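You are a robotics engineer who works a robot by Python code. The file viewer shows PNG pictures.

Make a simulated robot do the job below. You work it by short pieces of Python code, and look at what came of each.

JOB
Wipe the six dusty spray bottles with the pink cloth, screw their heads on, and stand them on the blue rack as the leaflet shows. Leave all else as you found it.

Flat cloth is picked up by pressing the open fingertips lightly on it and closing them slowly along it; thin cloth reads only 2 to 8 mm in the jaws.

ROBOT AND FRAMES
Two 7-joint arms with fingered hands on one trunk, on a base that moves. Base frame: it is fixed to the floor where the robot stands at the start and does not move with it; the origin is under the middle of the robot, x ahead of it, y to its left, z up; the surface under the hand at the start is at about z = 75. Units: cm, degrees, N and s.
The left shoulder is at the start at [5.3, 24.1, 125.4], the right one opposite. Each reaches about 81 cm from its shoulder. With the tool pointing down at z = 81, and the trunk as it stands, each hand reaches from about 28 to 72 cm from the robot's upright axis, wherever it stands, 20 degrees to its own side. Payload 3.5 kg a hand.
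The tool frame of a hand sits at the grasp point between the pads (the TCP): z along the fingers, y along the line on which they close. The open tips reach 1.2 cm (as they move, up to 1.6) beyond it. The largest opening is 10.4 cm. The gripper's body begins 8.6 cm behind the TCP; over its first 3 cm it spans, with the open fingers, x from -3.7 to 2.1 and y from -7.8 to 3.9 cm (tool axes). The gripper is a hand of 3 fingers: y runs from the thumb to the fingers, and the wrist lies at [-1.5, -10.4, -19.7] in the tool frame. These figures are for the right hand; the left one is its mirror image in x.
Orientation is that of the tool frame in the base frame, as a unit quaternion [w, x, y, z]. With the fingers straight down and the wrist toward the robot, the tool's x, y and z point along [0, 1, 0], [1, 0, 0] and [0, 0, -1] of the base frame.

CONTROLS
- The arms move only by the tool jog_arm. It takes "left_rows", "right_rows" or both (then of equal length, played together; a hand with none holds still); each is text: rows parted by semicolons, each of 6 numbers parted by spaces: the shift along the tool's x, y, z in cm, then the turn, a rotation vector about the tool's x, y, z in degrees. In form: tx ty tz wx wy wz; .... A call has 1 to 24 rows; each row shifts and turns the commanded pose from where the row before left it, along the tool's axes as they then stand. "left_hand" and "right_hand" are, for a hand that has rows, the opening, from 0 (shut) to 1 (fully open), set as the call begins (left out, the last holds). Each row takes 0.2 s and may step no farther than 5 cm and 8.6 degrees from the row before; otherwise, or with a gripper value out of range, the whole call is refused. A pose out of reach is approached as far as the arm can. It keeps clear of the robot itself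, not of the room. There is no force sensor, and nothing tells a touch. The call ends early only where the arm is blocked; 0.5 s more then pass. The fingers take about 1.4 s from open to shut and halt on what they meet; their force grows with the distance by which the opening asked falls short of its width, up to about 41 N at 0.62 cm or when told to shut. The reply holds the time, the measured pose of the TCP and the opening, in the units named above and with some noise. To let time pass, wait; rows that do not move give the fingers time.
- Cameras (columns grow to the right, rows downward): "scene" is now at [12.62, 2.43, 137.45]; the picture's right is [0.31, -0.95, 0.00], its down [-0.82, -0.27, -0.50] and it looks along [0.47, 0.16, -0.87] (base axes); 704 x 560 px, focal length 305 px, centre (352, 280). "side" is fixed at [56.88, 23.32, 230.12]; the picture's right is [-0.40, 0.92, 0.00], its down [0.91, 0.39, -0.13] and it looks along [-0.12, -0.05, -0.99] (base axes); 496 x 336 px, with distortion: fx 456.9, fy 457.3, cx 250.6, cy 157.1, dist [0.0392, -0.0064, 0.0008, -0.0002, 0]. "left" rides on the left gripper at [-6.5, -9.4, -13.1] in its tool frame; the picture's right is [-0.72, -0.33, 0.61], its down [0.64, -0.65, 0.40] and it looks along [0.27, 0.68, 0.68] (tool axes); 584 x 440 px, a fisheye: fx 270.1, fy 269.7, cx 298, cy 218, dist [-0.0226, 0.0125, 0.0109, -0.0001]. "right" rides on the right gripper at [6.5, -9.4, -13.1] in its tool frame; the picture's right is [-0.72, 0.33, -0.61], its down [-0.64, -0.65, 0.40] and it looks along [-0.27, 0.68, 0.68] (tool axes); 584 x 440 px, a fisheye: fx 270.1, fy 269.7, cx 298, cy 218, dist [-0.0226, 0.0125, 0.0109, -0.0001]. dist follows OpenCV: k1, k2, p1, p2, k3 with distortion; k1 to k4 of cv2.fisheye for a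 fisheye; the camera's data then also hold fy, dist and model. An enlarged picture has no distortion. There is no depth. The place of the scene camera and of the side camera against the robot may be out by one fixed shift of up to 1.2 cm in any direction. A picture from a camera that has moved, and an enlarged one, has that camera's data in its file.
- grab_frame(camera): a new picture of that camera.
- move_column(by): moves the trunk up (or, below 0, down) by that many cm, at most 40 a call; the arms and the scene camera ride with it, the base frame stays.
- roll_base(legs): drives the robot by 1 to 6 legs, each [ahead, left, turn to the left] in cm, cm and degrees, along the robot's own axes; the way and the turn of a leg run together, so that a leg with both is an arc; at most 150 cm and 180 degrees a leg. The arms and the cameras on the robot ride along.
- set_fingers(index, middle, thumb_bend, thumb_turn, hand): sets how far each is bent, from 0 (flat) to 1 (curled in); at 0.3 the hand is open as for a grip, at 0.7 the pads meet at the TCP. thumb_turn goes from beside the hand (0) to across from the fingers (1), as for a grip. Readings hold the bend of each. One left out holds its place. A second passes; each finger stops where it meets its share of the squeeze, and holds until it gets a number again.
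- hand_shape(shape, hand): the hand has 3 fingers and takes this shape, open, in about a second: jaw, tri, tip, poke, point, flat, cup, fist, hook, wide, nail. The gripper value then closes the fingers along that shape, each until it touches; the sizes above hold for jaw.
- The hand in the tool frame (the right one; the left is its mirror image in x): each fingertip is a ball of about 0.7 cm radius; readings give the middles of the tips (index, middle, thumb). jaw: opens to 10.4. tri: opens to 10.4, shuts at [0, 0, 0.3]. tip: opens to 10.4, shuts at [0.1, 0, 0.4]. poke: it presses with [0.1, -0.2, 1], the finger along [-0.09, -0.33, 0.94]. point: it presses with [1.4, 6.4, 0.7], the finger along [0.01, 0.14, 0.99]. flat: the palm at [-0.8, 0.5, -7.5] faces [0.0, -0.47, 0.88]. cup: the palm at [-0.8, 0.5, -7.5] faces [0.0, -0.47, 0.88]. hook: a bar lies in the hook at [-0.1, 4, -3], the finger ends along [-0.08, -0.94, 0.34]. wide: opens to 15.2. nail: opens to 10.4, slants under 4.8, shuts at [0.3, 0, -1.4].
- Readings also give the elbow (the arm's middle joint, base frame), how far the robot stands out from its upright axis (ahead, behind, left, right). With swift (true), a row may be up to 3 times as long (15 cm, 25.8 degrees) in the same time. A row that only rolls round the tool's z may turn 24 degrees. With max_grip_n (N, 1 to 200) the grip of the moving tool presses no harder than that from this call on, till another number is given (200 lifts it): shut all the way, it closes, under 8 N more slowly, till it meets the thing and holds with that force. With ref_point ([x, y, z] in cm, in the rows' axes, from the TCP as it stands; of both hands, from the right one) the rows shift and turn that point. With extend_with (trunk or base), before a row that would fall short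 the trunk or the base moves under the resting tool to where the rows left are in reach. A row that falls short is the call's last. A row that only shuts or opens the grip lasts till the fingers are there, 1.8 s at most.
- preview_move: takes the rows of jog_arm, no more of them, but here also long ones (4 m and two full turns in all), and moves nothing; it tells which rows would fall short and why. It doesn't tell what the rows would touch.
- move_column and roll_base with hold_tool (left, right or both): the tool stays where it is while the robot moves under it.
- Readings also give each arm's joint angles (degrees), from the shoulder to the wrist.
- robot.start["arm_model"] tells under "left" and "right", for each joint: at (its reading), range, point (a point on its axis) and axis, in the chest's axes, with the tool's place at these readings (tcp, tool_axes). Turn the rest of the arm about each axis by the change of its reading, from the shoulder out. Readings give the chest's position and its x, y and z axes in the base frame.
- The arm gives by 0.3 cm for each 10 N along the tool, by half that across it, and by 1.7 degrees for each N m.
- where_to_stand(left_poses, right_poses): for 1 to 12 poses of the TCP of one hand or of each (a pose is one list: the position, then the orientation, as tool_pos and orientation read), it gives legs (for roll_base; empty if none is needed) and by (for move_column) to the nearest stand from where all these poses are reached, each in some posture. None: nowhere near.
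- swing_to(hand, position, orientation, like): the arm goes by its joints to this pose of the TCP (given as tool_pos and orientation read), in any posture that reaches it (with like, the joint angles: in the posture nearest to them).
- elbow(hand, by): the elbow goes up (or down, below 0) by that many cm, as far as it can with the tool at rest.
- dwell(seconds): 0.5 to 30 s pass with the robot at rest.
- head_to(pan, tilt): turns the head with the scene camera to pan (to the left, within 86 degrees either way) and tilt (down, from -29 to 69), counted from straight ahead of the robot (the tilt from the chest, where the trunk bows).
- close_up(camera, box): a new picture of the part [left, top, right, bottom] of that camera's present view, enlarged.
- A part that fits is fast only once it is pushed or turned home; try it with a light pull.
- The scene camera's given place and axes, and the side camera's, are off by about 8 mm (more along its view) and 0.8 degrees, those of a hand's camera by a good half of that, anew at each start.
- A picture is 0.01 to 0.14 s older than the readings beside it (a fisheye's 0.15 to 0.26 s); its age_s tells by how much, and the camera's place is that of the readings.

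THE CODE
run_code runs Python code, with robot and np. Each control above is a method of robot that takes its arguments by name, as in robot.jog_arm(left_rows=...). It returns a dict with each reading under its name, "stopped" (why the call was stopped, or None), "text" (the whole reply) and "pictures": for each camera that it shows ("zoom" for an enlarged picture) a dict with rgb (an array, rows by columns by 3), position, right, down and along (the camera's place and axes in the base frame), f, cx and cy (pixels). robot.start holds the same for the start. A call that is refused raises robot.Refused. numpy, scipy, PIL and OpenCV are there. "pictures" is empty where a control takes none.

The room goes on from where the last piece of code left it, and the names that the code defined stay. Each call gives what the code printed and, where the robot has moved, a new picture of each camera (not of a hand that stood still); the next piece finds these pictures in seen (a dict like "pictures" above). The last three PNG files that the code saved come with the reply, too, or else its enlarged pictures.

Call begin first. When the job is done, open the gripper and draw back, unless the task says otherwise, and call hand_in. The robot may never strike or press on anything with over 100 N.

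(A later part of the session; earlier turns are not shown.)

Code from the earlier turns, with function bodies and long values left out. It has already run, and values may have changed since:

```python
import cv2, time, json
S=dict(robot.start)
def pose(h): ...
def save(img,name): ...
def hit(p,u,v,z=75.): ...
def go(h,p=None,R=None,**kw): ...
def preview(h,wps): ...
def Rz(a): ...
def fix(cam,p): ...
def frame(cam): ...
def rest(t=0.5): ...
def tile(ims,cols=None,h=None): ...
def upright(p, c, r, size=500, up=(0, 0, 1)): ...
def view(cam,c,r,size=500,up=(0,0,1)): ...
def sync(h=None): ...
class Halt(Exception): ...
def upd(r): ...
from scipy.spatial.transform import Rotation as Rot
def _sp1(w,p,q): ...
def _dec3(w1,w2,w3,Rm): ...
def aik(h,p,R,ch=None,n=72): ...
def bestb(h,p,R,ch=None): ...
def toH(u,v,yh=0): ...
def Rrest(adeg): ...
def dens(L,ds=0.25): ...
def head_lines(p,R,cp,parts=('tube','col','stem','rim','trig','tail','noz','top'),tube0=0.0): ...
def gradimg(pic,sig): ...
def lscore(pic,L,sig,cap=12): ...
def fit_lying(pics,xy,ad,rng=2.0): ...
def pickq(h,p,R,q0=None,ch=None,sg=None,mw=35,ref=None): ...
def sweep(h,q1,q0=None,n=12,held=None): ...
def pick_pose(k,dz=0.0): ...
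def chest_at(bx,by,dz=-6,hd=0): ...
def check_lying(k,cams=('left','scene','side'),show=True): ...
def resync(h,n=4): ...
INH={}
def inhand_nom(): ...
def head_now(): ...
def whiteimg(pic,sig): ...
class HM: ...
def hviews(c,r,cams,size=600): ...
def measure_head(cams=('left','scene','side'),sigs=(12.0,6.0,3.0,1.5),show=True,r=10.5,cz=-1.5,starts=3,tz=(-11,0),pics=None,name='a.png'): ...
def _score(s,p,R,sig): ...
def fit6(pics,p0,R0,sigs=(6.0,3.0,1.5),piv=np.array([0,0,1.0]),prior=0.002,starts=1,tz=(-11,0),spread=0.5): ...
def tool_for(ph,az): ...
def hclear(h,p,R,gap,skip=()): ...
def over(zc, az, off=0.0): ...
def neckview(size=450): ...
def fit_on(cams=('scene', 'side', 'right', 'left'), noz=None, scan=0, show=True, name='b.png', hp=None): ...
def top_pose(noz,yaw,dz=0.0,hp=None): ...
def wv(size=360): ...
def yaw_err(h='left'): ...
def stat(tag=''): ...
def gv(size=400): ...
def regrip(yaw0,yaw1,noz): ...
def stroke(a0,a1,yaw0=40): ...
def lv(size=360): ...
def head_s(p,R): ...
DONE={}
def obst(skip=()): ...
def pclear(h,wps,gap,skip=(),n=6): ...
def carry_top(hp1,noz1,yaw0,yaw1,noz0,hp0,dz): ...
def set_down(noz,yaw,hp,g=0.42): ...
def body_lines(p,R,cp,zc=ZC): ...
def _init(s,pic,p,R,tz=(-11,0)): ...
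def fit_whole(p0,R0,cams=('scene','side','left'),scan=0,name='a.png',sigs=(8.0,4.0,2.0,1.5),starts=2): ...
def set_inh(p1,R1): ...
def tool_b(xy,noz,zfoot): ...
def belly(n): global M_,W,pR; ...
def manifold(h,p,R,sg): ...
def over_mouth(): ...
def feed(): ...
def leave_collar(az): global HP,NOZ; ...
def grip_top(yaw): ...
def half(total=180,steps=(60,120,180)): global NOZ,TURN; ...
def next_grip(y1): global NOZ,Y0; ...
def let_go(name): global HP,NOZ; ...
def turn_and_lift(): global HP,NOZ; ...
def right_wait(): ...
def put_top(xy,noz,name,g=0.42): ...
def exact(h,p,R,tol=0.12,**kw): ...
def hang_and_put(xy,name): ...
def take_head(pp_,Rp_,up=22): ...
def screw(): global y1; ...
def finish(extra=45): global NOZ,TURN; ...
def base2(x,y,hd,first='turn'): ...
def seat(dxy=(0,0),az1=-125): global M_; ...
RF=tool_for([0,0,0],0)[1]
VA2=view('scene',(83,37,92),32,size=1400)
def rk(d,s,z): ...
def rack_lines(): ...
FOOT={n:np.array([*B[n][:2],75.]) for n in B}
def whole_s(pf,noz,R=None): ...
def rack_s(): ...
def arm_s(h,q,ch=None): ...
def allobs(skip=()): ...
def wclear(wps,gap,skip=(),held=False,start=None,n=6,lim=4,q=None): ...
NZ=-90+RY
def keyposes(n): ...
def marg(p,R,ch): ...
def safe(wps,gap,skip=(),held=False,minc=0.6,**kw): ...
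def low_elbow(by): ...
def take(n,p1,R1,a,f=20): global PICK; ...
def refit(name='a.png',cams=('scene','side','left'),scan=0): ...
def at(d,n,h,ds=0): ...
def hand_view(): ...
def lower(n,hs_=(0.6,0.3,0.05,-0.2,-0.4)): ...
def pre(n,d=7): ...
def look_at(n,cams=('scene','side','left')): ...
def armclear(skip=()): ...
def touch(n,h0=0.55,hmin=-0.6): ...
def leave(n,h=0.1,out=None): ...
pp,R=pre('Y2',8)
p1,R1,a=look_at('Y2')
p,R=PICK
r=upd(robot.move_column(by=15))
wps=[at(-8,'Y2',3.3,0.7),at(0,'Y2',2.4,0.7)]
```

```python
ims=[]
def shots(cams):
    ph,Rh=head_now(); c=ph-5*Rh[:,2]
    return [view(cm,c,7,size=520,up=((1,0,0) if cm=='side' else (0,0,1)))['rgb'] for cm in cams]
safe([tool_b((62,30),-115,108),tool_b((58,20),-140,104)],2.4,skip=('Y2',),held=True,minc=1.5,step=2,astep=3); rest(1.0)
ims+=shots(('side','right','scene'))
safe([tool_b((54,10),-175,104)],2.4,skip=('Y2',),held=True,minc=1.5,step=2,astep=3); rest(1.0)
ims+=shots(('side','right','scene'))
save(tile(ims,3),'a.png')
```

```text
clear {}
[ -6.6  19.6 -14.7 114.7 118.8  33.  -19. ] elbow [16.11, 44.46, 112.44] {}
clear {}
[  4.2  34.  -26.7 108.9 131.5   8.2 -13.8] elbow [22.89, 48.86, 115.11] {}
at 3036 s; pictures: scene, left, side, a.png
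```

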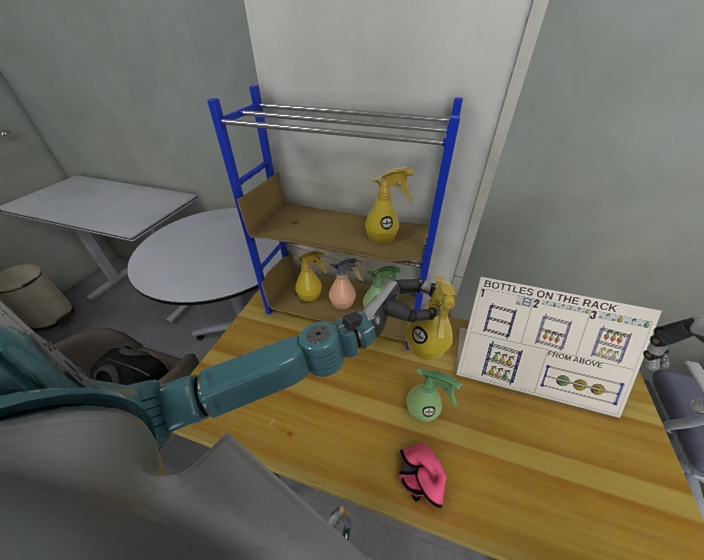

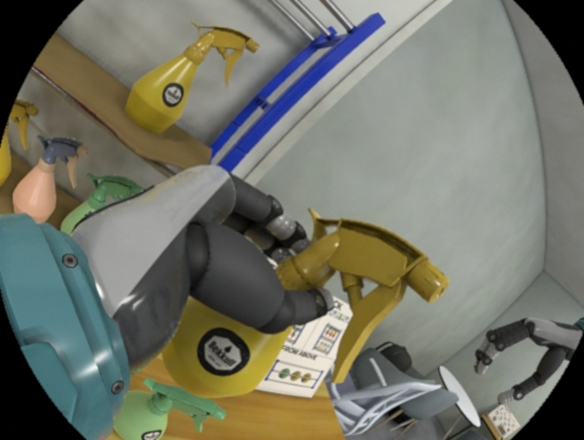

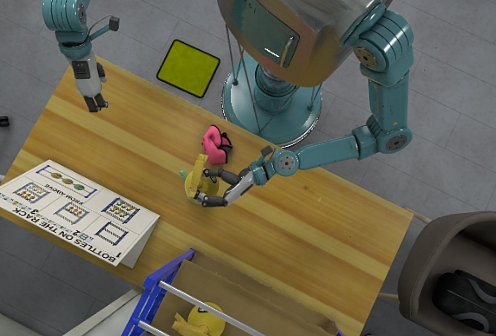

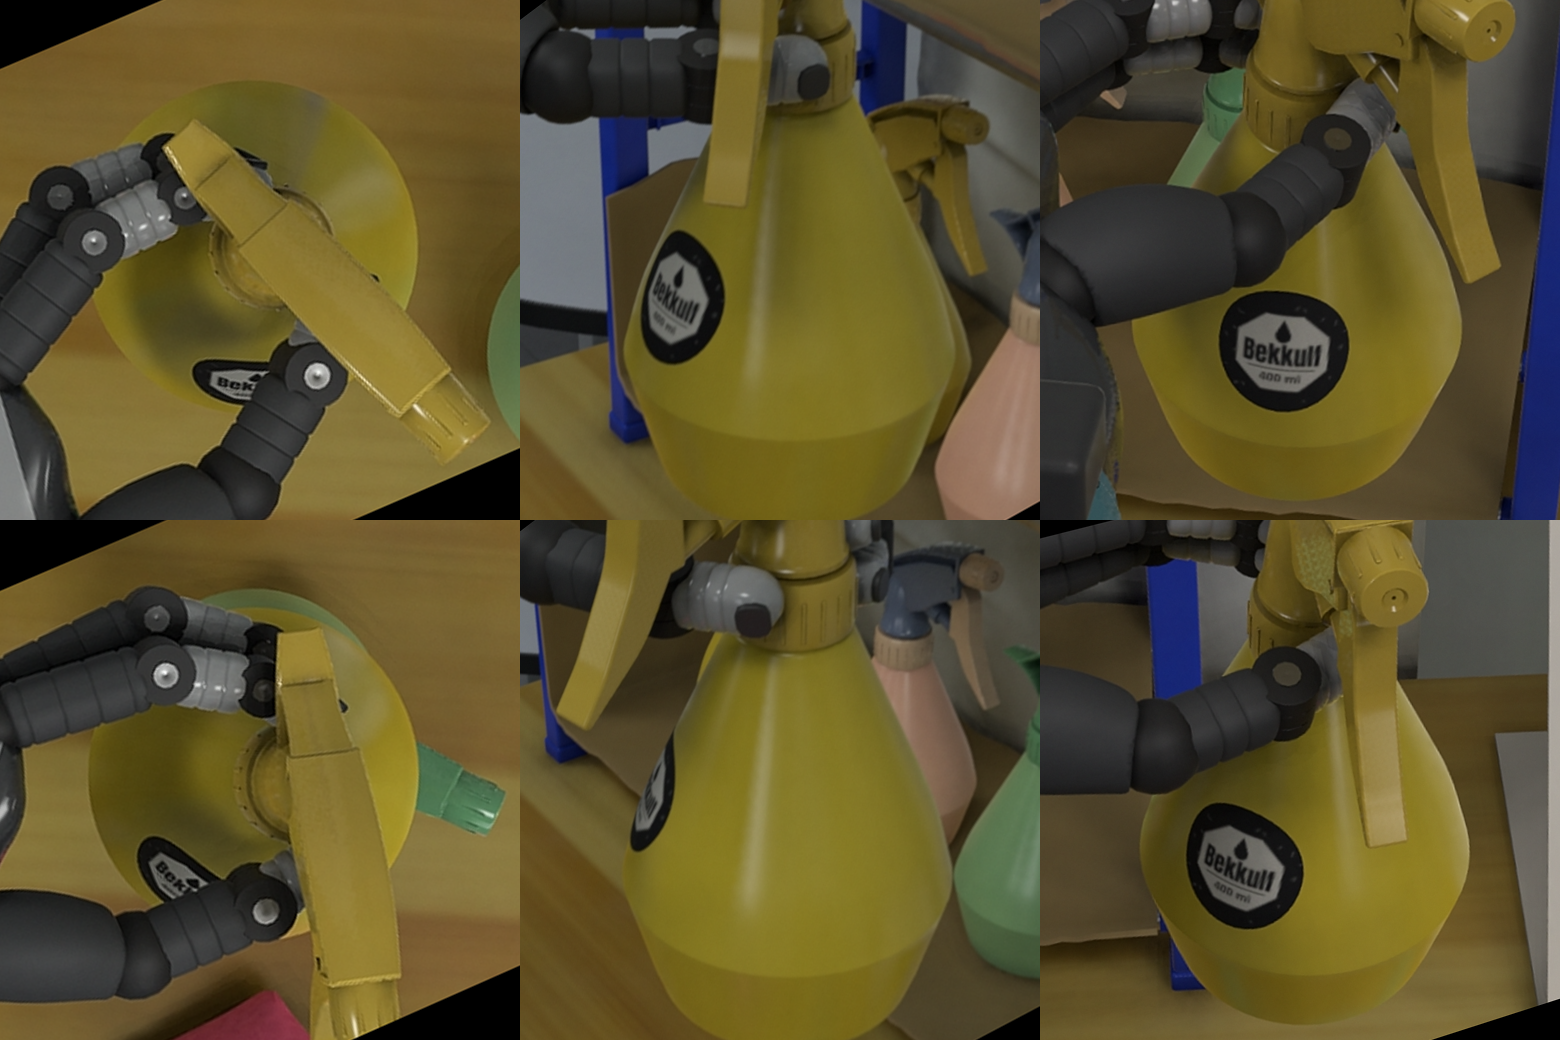

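```python
safe([tool_b((58,20),-140,105),tool_b((62,31),-112,110),at(-19,'Y2',3.5,0.5)],2.4,skip=('Y2',),held=True,minc=1.5,step=2,astep=3); rest(1.0)
old=dict(INH); refit('a.png')
wps=[at(-8,'Y2',3.3,0.7),at(0,'Y2',2.4,0.7)]
print(preview('left',wps+[at(0,'Y2',-0.7)])); print(wclear(wps,2.4,('Y2',),True,n=10))
```

```text
clear {}
[ 11.5  14.9  -0.9 111.2 118.6  66.4 -35.5] elbow [24.14, 39.65, 112.55] {}
collar [ 66.28  39.07 125.06] foot [ 66.44  39.51 113.57] noz -93.4 tilt [-0.8  -2.21] score 0.48
INH [ 1.47 -0.14 -0.43] [ 0.69 -1.98 -3.23] gap 2.33
every row is in reach
left fingertips at the last pose, as now bent (base frame): [[85.7, 39.2, 122.8], [85.8, 39.5, 121.1], [85.7, 35.6, 122.1]]
{'held-mid': (1.7, 1), 'held-Y1': (2.1, 1)}
at 3043 s; pictures: scene, left, side, a.png
```

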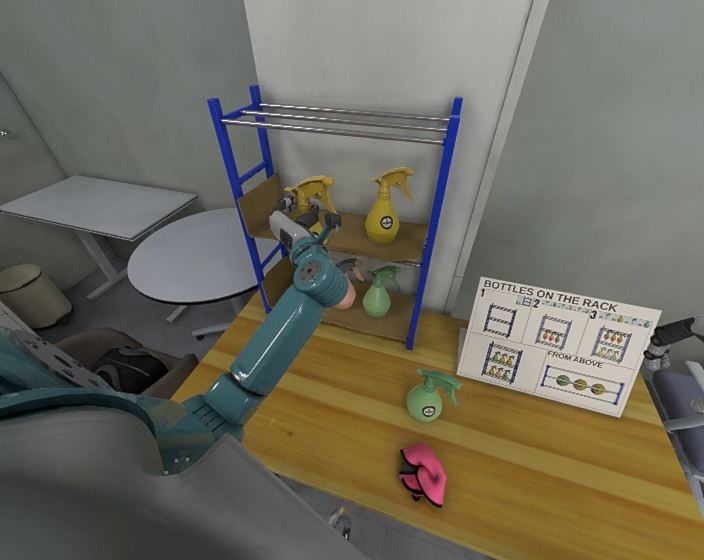

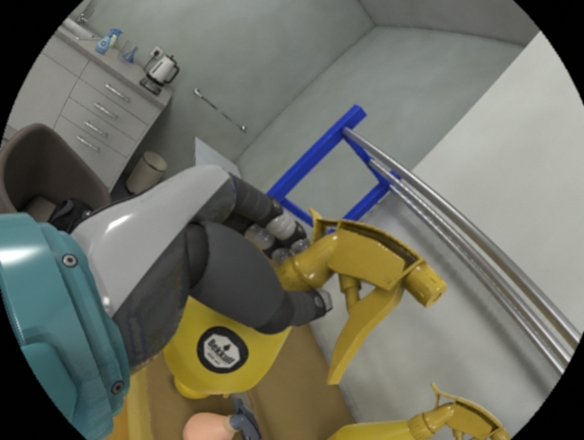

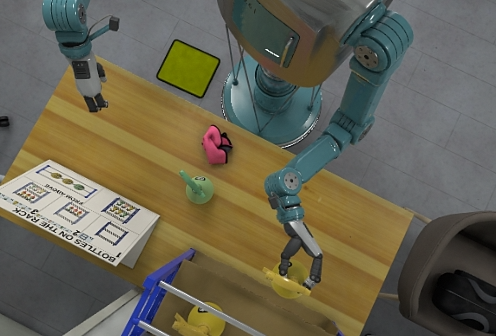

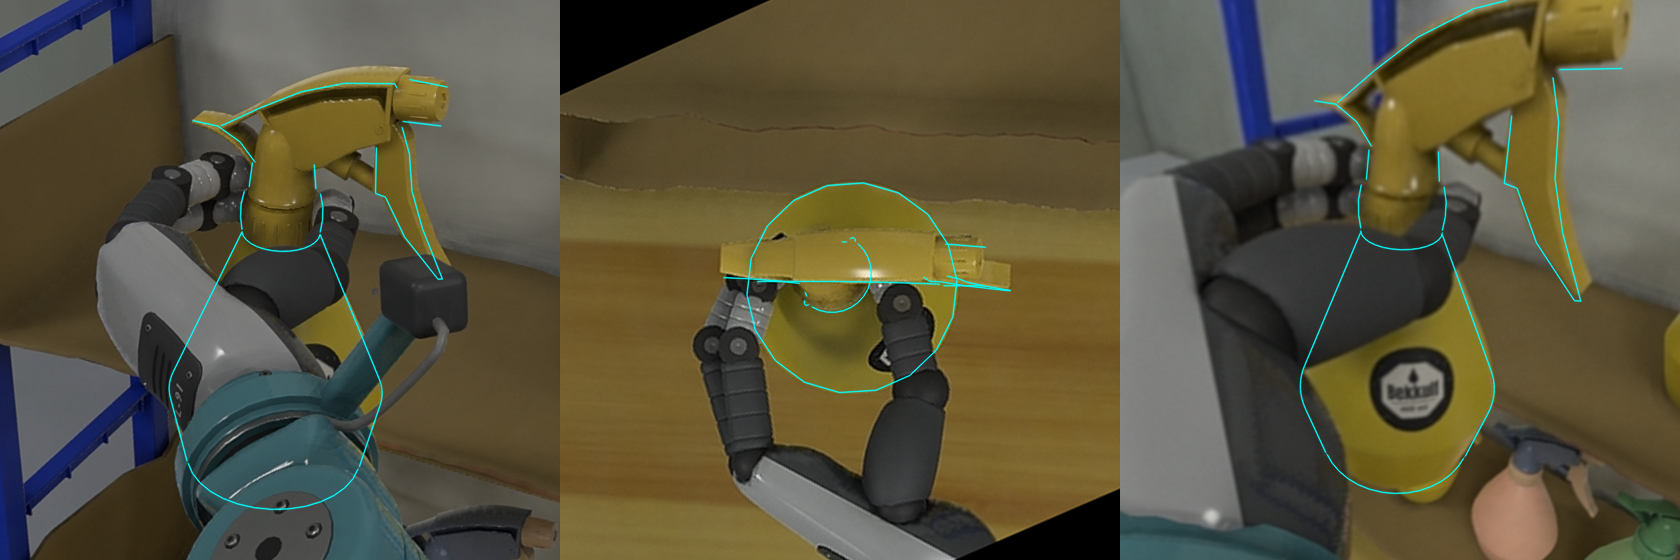

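```python
INH['p']=(INH['p']+old['p'])/2; INH['R']=Rot.from_matrix(np.array([INH['R'],old['R']])).mean().as_matrix()
wps=[at(-18,'Y2',3.5,0.6),at(-8,'Y2',3.3,0.7),at(0,'Y2',2.4,0.7)]
safe(wps,2.4,skip=('Y2',),held=True,minc=1.5,step=1.6,astep=3)
go('left',*at(0,'Y2',0.9,0.2),step=0.6,quiet=True)
h=touch('Y2',h0=0.35,hmin=-1.0); print('h',h); save(hand_view(),'b.png')
```

```text
clear {'held-mid': (1.7, 2), 'held-Y1': (2.1, 2)}
[ 49.4  15.   -6.   47.6 106.5  51.3  -8.3] elbow [38.6, 34.33, 123.47] {}
0.35 [ 0.05 -0.1  -0.08] [ 0.12 -0.22 -0.22] 2.33
0.15 [ 0.05 -0.01 -0.24] [ 0.12 -0.22 -0.22] 2.33
-0.05 [ 0.11 -0.04 -0.03] [ 0.12 -0.22 -0.22] 2.36
-0.25 [ 0.09 -0.1  -0.07] [ 0.29 -0.3  -0.22] 2.36
-0.45 [ 0.12 -0.13  0.1 ] [ 0.28 -0.38 -0.22] 2.36
-0.65 [-0.11 -0.05  0.28] [ 0.29 -0.46 -0.22] 2.43
h -0.3400000000000007
at 3055 s; pictures: scene, left, side, b.png
```

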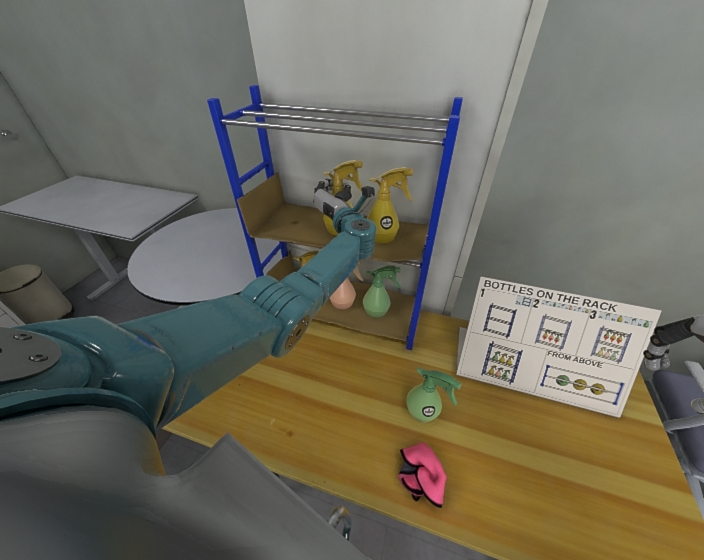

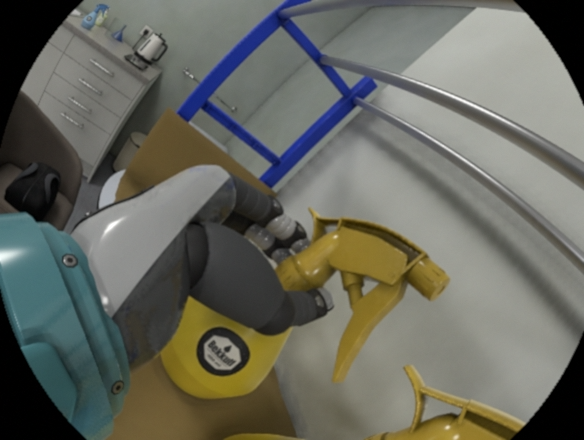

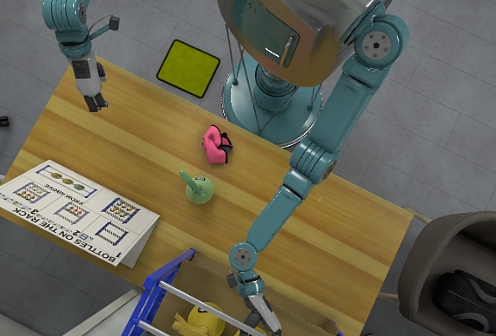

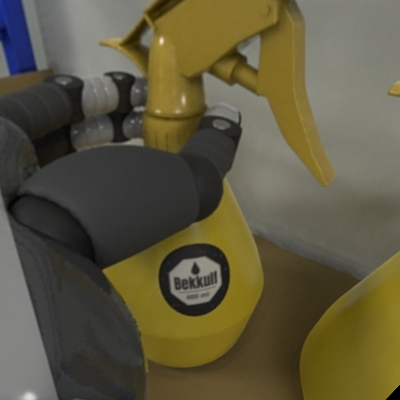

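```python
leave('Y2',-0.35,out=[(-8,0,0.5),(-18,0,1.0)])
print(FOOT['G2'],DONE['G2'])
INH['p'],INH['R']=inhand_nom()
for dz in (-6,0,4):
    ch=chest_at(2.67,13.59,dz,-20.5); print(dz,[bestb('left',*w,ch)[1] for w in keyposes('G2')[:2]])
```

```text
clear {'hand-Y2': (1.9, 0)}
[ 11.3  13.7  -1.7 105.8 115.6  64.6 -29.4] elbow [23.71, 39.01, 112.37] {}
collar [ 84.63  37.09 121.23] foot [ 85.12  37.08 109.74] noz -90.8 tilt [-2.4   0.07] score 0.79
[55.3   6.59 75.  ] -116.19474307274518
-6 [(31, [3, 8, -52, 100, 91, 83, 0]), (30, [18, 7, -54, 87, 102, 84, 1])]
0 [(29, [3, 6, -51, 85, 89, 82, 12]), (27, [20, 4, -57, 72, 102, 84, 14])]
4 [(28, [7, 5, -55, 73, 92, 86, 21]), (26, [25, 3, -67, 58, 109, 88, 25])]
at 3063 s; pictures: scene, left, side, a.png
```

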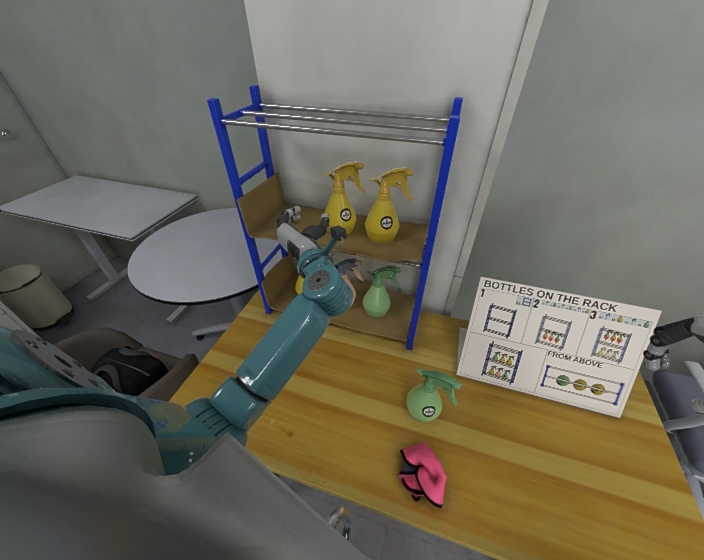

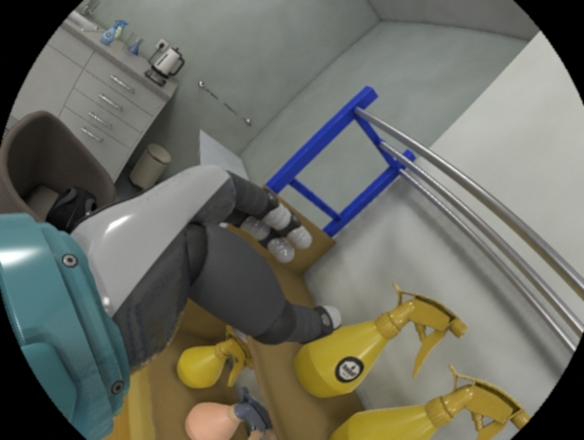

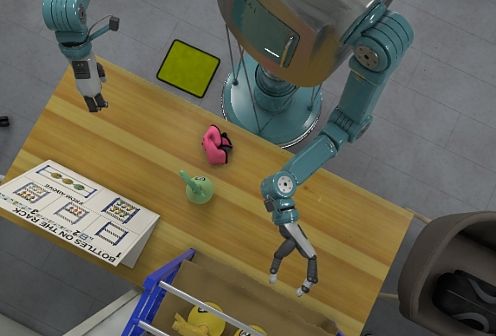

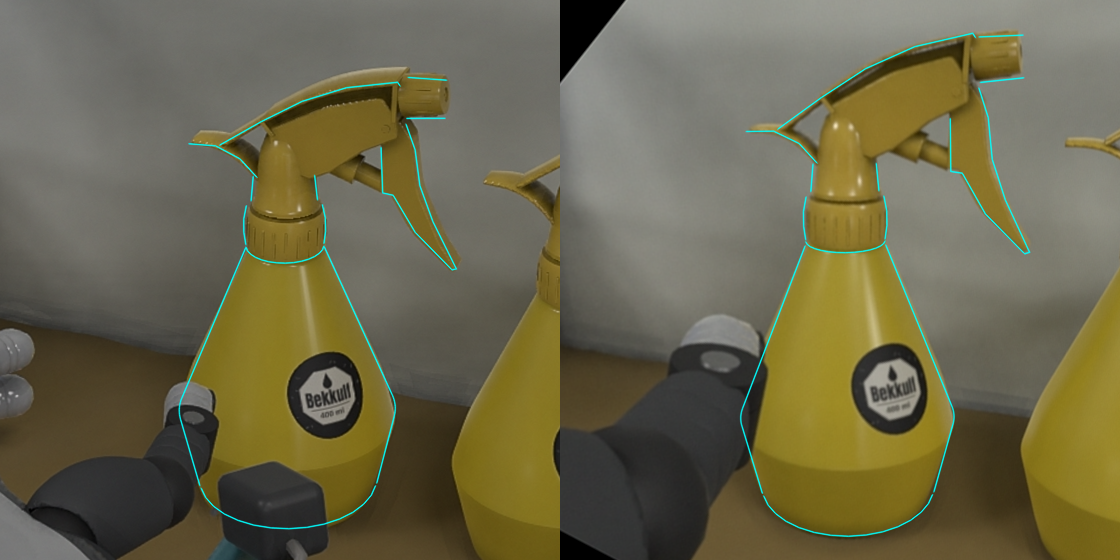

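```python
safe([((62,34,118),Rz(-10)@RF)],4.8,step=3)
base2(-2.5,12,-20.5,first='move')
r=upd(robot.move_column(by=-18)); rest(); sync(); print(r['stopped'],pose('left')[0],pose('right')[0],S['chest position'])
upd(robot.head_to(pan=15,tilt=48))
pp,R=pre('G2',7)
safe([((49,22,93),R),((48,14,89),R),(pp,R)],4.8,step=3)
p1,R1,a=look_at('G2')
```

```text
clear {}
[ -1.9  12.7  -6.7 111.6 112.4  60.1 -19. ] elbow [16.97, 40.84, 111.06] {}
base [-2.44, 12.17, -20.1] None
None [56.86 32.15 99.89] [ 37.73 -21.64 103.06] [1.32, 10.71, 122.92]
clear {}
[  4.6   5.7 -40.8  89.2  91.   72.    6.2] elbow [13.3, 33.11, 92.43] {'table': 6.6}
collar [55.23  6.63 86.77] foot [55.38  6.57 75.27] noz -116.8 tilt [-0.75  0.31] score 0.71
at 3075 s; pictures: scene, right, left, side, a.png
```

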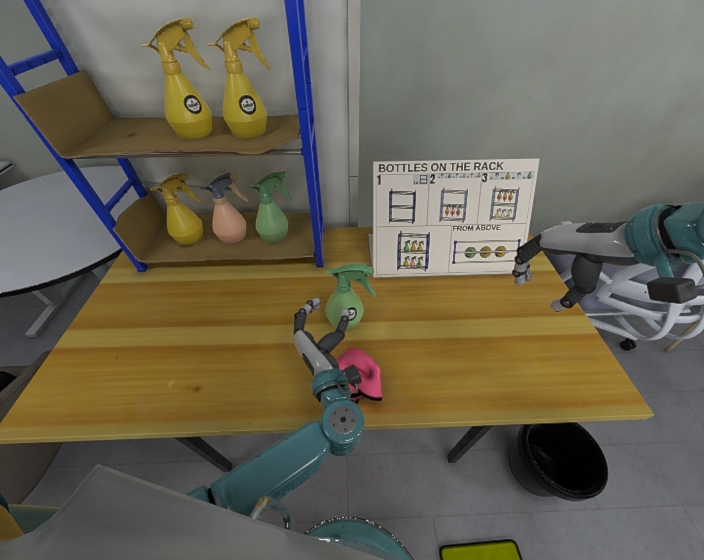

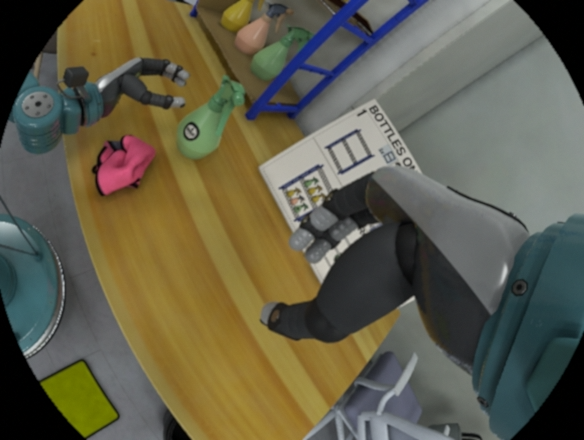

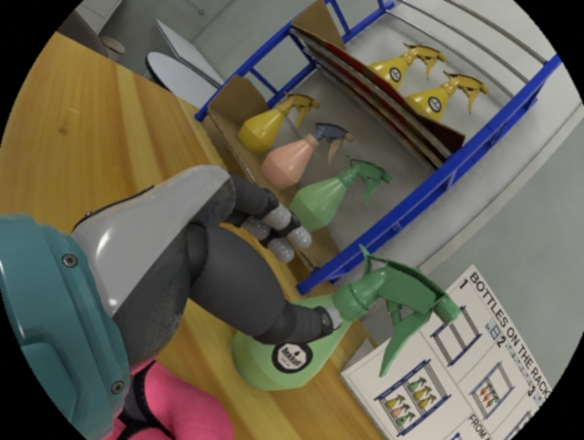

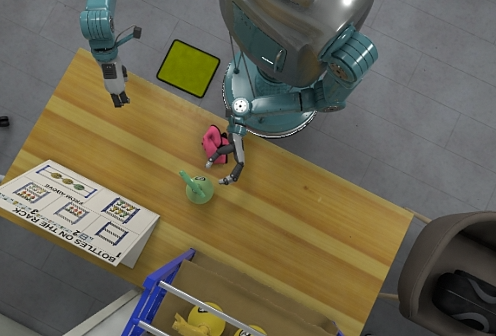

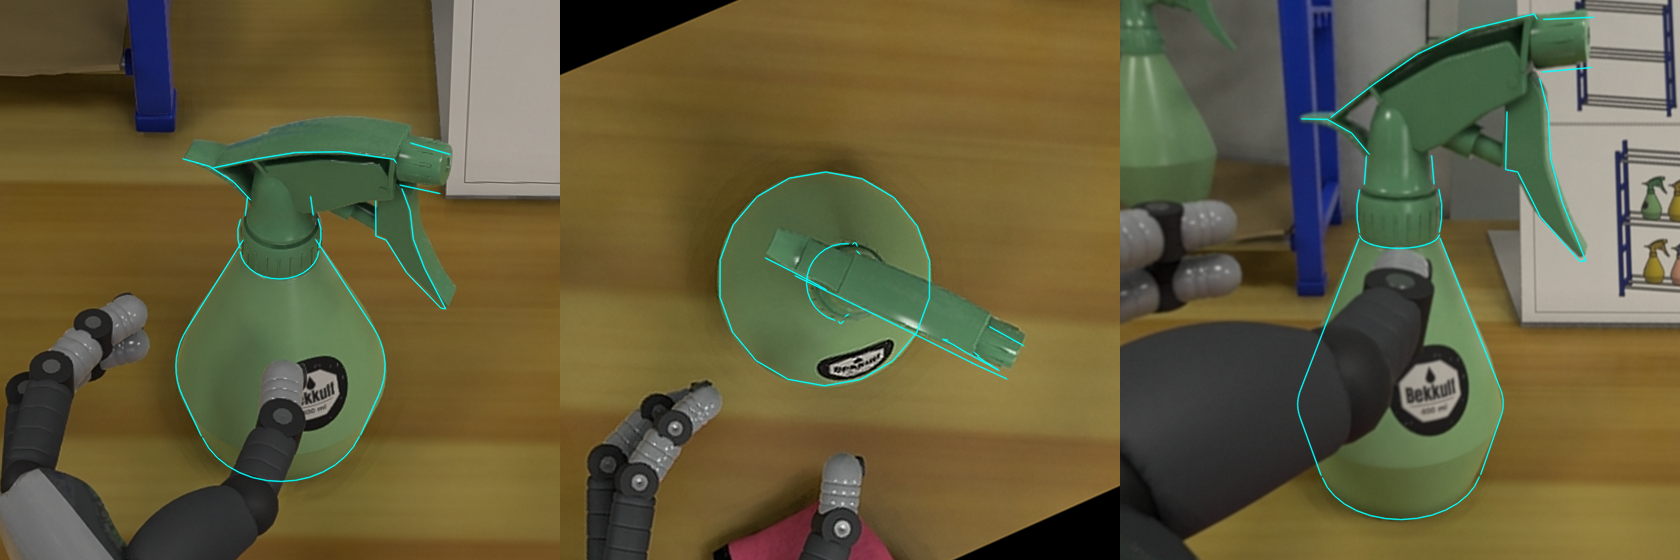

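```python
take('G2',p1,R1,a)
p,R=PICK; go('left',p+[0,0,2.0],R,step=0.7,quiet=True); rest(1.0); refit('a.png')
if np.abs(INH['p']-[1.55,-0.1,0.1]).max()>0.6: raise Halt('odd grip')
safe([tool_b((56,14),-112,81),tool_b((58,30),-100,86),tool_b((59,43),NZ,91)],2.4,skip=('G2',),held=True,minc=1.5,step=2.2,astep=3)
r=upd(robot.move_column(by=19)); print(r['stopped']); rest(); sync()
base2(2.8,18,-20.5,first='move'); print(pose('left')[0],S['chest position'])
upd(robot.head_to(pan=35,tilt=42))
safe([at(-19,'G2',3.5,0.5)],2.4,skip=('G2',),held=True,minc=1.5,step=2,astep=3); rest(1.0)
old=dict(INH); refit('c.png')
wps=[at(-8,'G2',3.3,0.7),at(0,'G2',2.4,0.7)]
print(preview('left',wps+[at(0,'G2',-0.7)])); print(wclear(wps,2.4,('G2',),True,n=10))
```

```text
clear {}
[  9.    4.  -39.3  84.5  92.6  69.4   6.3] elbow [15.04, 31.5, 92.15] {'table': 6.7}
err [0.03 0.03 0.06]
gap 2.35 [[-0.71, 1.69, 0.43], [1.05, 2.05, 0.39], [-0.03, -2.21, 0.32]] [ 0.09  0.08 -0.06]
collar [55.17  6.62 88.76] foot [55.32  6.34 77.26] noz -118.4 tilt [-0.72  1.39] score 0.56
INH [ 1.36 -0.21  0.04] [ 1.4  -1.04 -1.58] gap 2.32
clear {}
[ -3.5  33.3   0.8 120.5 130.4  72.4 -18.9] elbow [15.91, 48.62, 97.3] {}
None
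base [2.94, 17.98, -20.5] None
[ 64.24  49.21 122.82] [3.6, 17.76, 141.73]
clear {}
[  4.5  23.7   9.7 112.5 133.8  60.6 -34.5] elbow [22.29, 49.64, 114.41] {}
collar [ 66.81  51.18 125.1 ] foot [ 66.29  51.18 113.61] noz -93.3 tilt [ 2.63 -0.02] score 0.51
INH [ 1.17 -0.32 -0.19] [-1.14 -1.03 -1.34] gap 2.41
every row is in reach
left fingertips at the last pose, as now bent (base frame): [[86.3, 51.5, 122.6], [86.2, 51.8, 120.9], [86.0, 47.6, 121.9]]
{'held-mid': (1.7, 1), 'held-Y2': (2.1, 1)}
at 3097 s; pictures: scene, right, left, side, b.png, a.png, c.png
```

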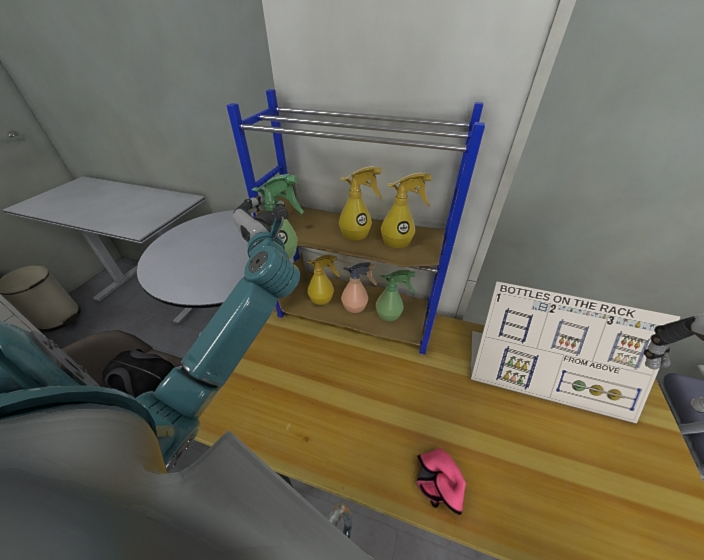

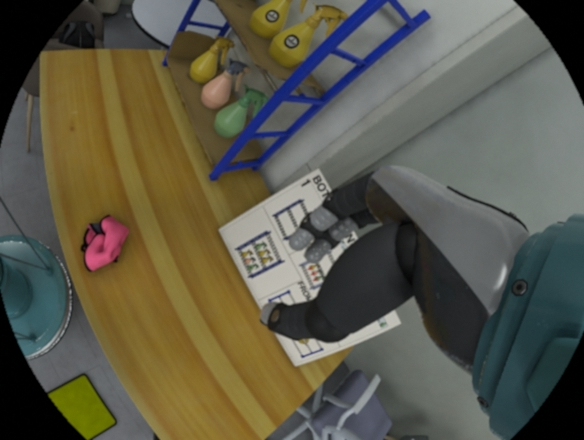

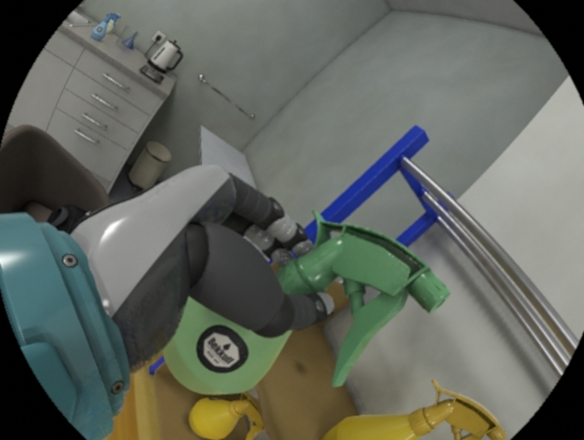

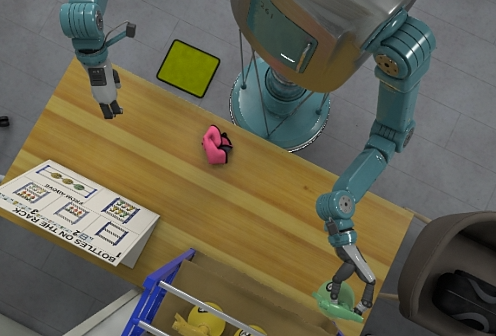

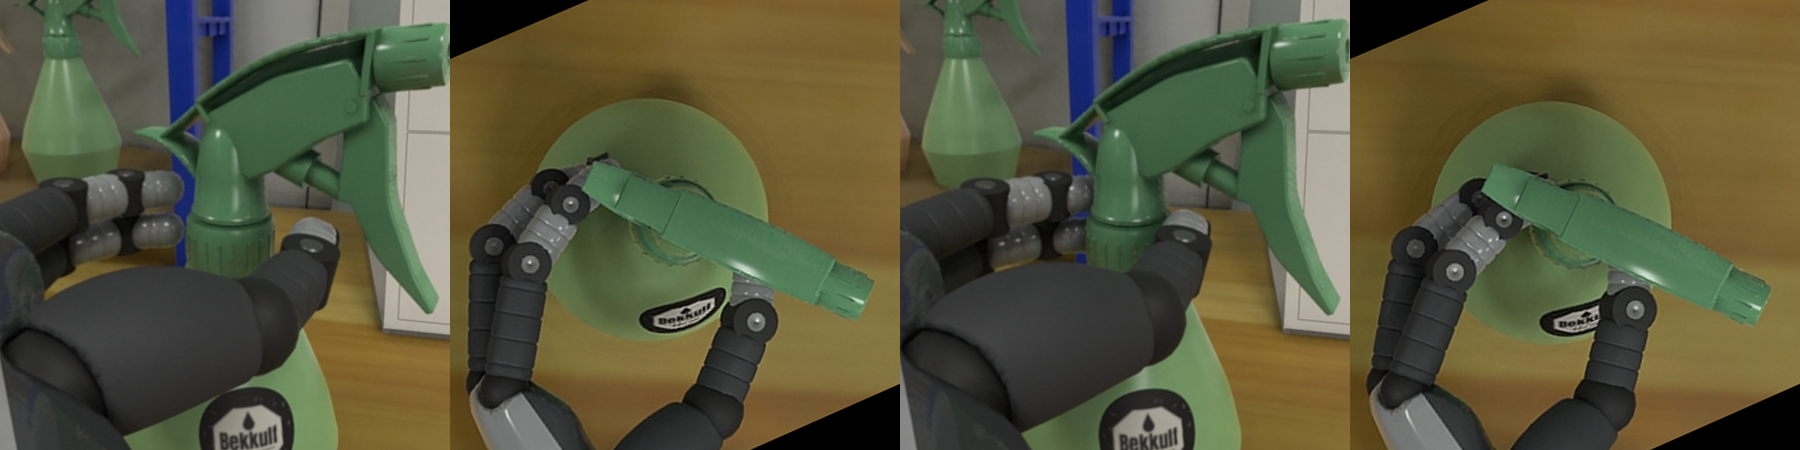

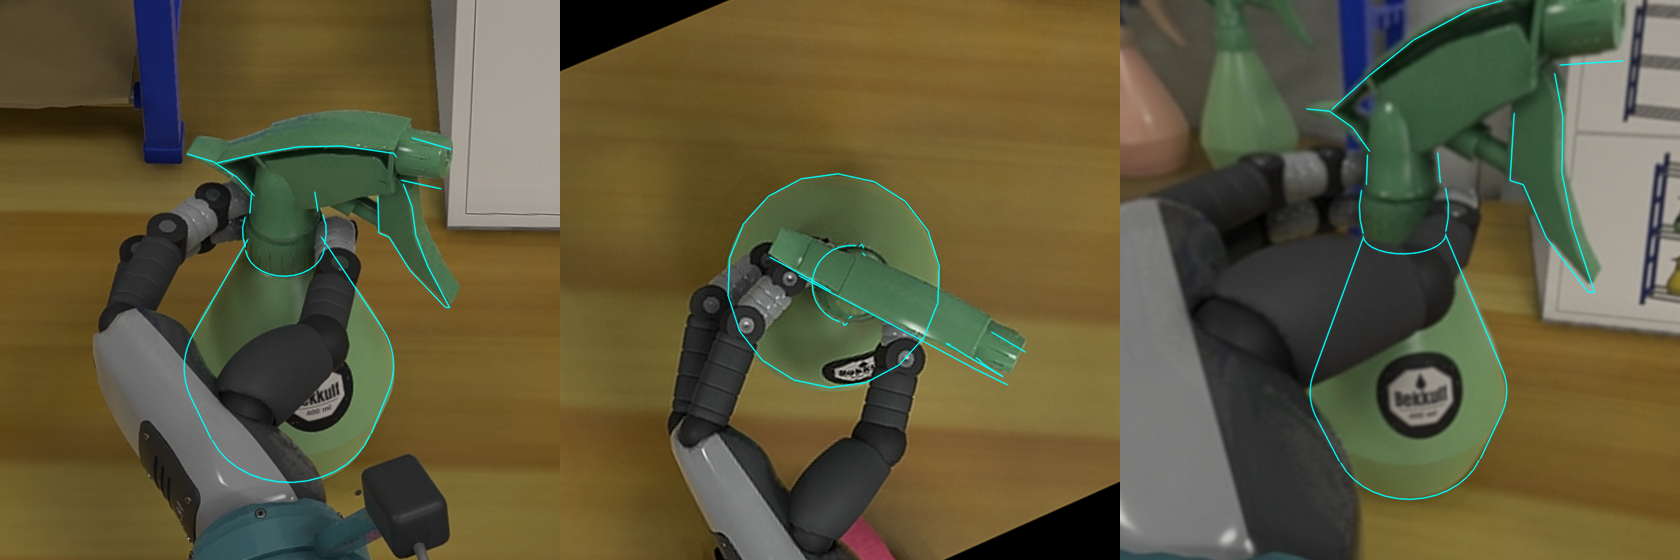

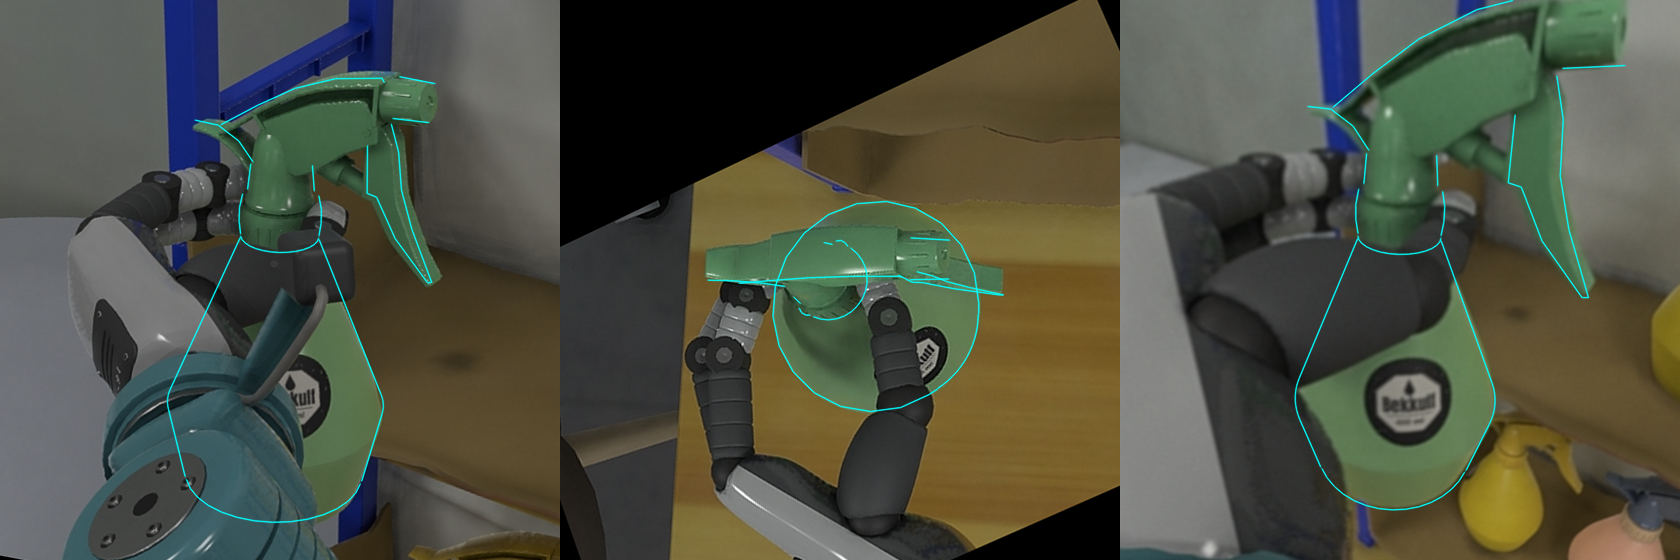

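```python
print('left fold of the liner', hit(VA2,150,308,109.6), hit(VA2,440,182,109.6))
INH['p']=(INH['p']+old['p'])/2; INH['R']=Rot.from_matrix(np.array([INH['R'],old['R']])).mean().as_matrix()
wps=[at(-18,'G2',3.5,0.5),at(-8,'G2',3.3,0.5),at(0,'G2',2.4,0.5)]
safe(wps,2.4,skip=('G2',),held=True,minc=1.5,step=1.6,astep=3)
go('left',*at(0,'G2',1.1,0.2),step=0.6,quiet=True)
h=touch('G2',h0=0.55,hmin=-1.0); print('h',h); save(hand_view(),'b.png')
if not -0.7<h<0.3: raise Halt('odd height')
leave('G2',h,out=[(-8,0,0.5),(-19,0,1.0)])
```

```text
left fold of the liner [ 74.73  58.82 109.6 ] [ 95.6  58.5 109.6]
clear {'held-mid': (1.7, 2), 'held-Y2': (2.0, 2)}
[ 45.6  22.7  -1.7  48.8 112.1  42.   -7.8] elbow [37.85, 42.9, 124.25] {}
0.55 [ 0.21 -0.03  0.1 ] [0.02 0.06 0.18] 2.51
0.35 [ 0.28 -0.09  0.07] [0.02 0.06 0.18] 2.51
0.15 [0.27 0.   0.12] [-0.07 -0.1   0.1 ] 2.51
-0.05 [ 0.06 -0.12  0.15] [-0.07 -0.1   0.1 ] 2.51
-0.25 [ 0.06 -0.11  0.3 ] [ 0.17 -0.26  0.18] 2.4
h -0.09500000000000171
clear {'hand-G2': (2.2, 0)}
[  2.9  22.3   7.9 108.5 127.6  57.9 -26.7] elbow [21.62, 49.55, 114.12] {}
collar [ 85.2   49.33 121.2 ] foot [ 85.59  49.32 109.7 ] noz -91.6 tilt [-1.94  0.07] score 0.78
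at 3116 s; pictures: scene, left, side, b.png, a.png
```

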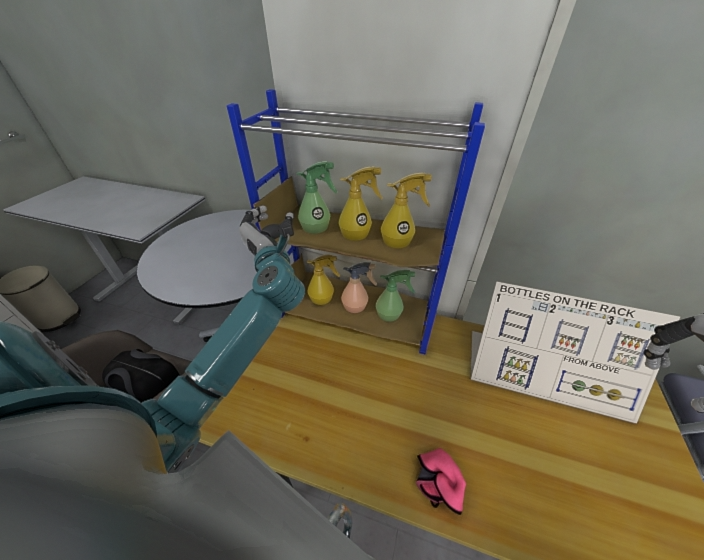

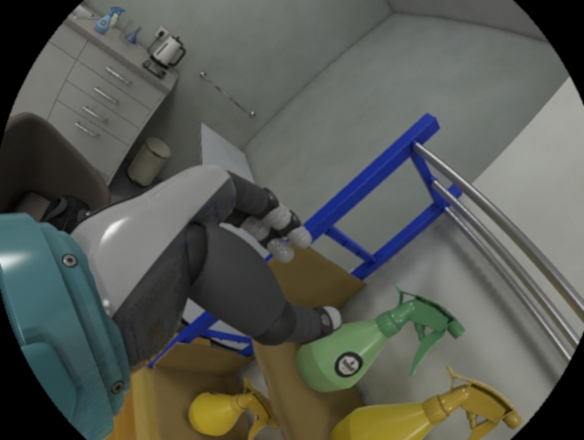

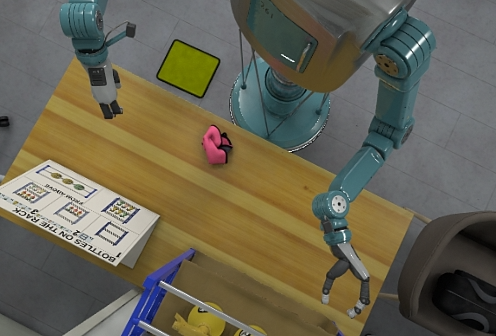

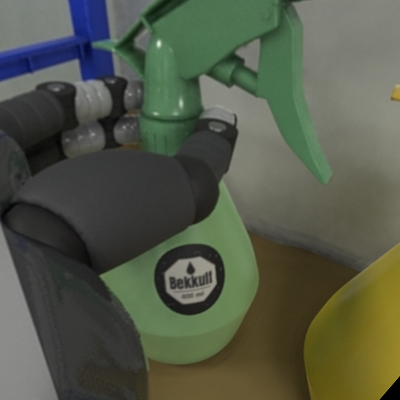

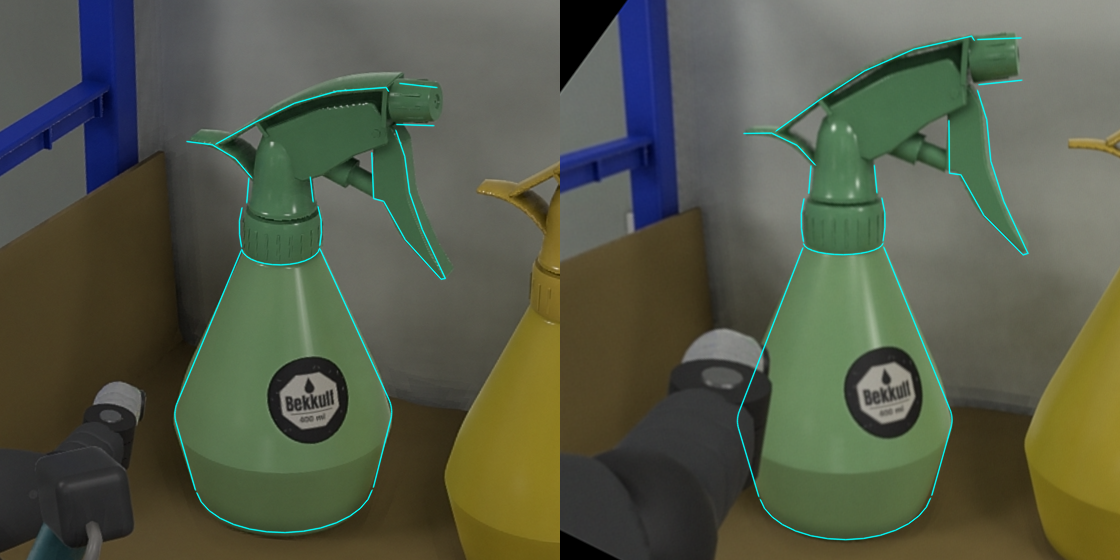

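```python
safe([((60,48,116),RF)],4.8,step=3)
r=upd(robot.move_column(by=-16)); rest(); sync(); upd(robot.head_to(pan=15,tilt=50)); rest(1.0)
s0=fix('side',robot.start['pictures']['side']); s1=frame('side')
def cloth_xy(p):
    hsv=cv2.cvtColor(np.ascontiguousarray(p['rgb']),cv2.COLOR_RGB2HSV); m=((hsv[...,0]>160)&(hsv[...,1]>110)&(hsv[...,2]>70))
    n,l,st,ce=cv2.connectedComponentsWithStats(cv2.morphologyEx(m.astype(np.uint8),cv2.MORPH_CLOSE,np.ones((5,5),np.uint8))); i=1+np.argmax(st[1:,4]); return hit(p,*ce[i],76.5),st[i,4]
print(cloth_xy(s0),cloth_xy(s1))
save(tile([cv2.resize(s0['rgb'],None,fx=2,fy=2,interpolation=cv2.INTER_CUBIC),cv2.resize(s1['rgb'],None,fx=2,fy=2,interpolation=cv2.INTER_CUBIC)],2),'a.png')
c=(37,4,76); save(tile([upright(s0,c,14,600,(1,0,0))['rgb'],view('side',c,14,600,(1,0,0))['rgb'],view('scene',c,14,600)['rgb']],3),'b.png')
```

```text
clear {}
[ -9.   12.9   3.8 110.1 109.8  58.6 -12. ] elbow [13.92, 47.04, 112.17] {}
(array([35.72,  5.57, 76.5 ]), np.int32(776)) (array([39.56,  4.81, 76.5 ]), np.int32(652))
at 3122 s; pictures: scene, right, left, side, a.png, b.png
```

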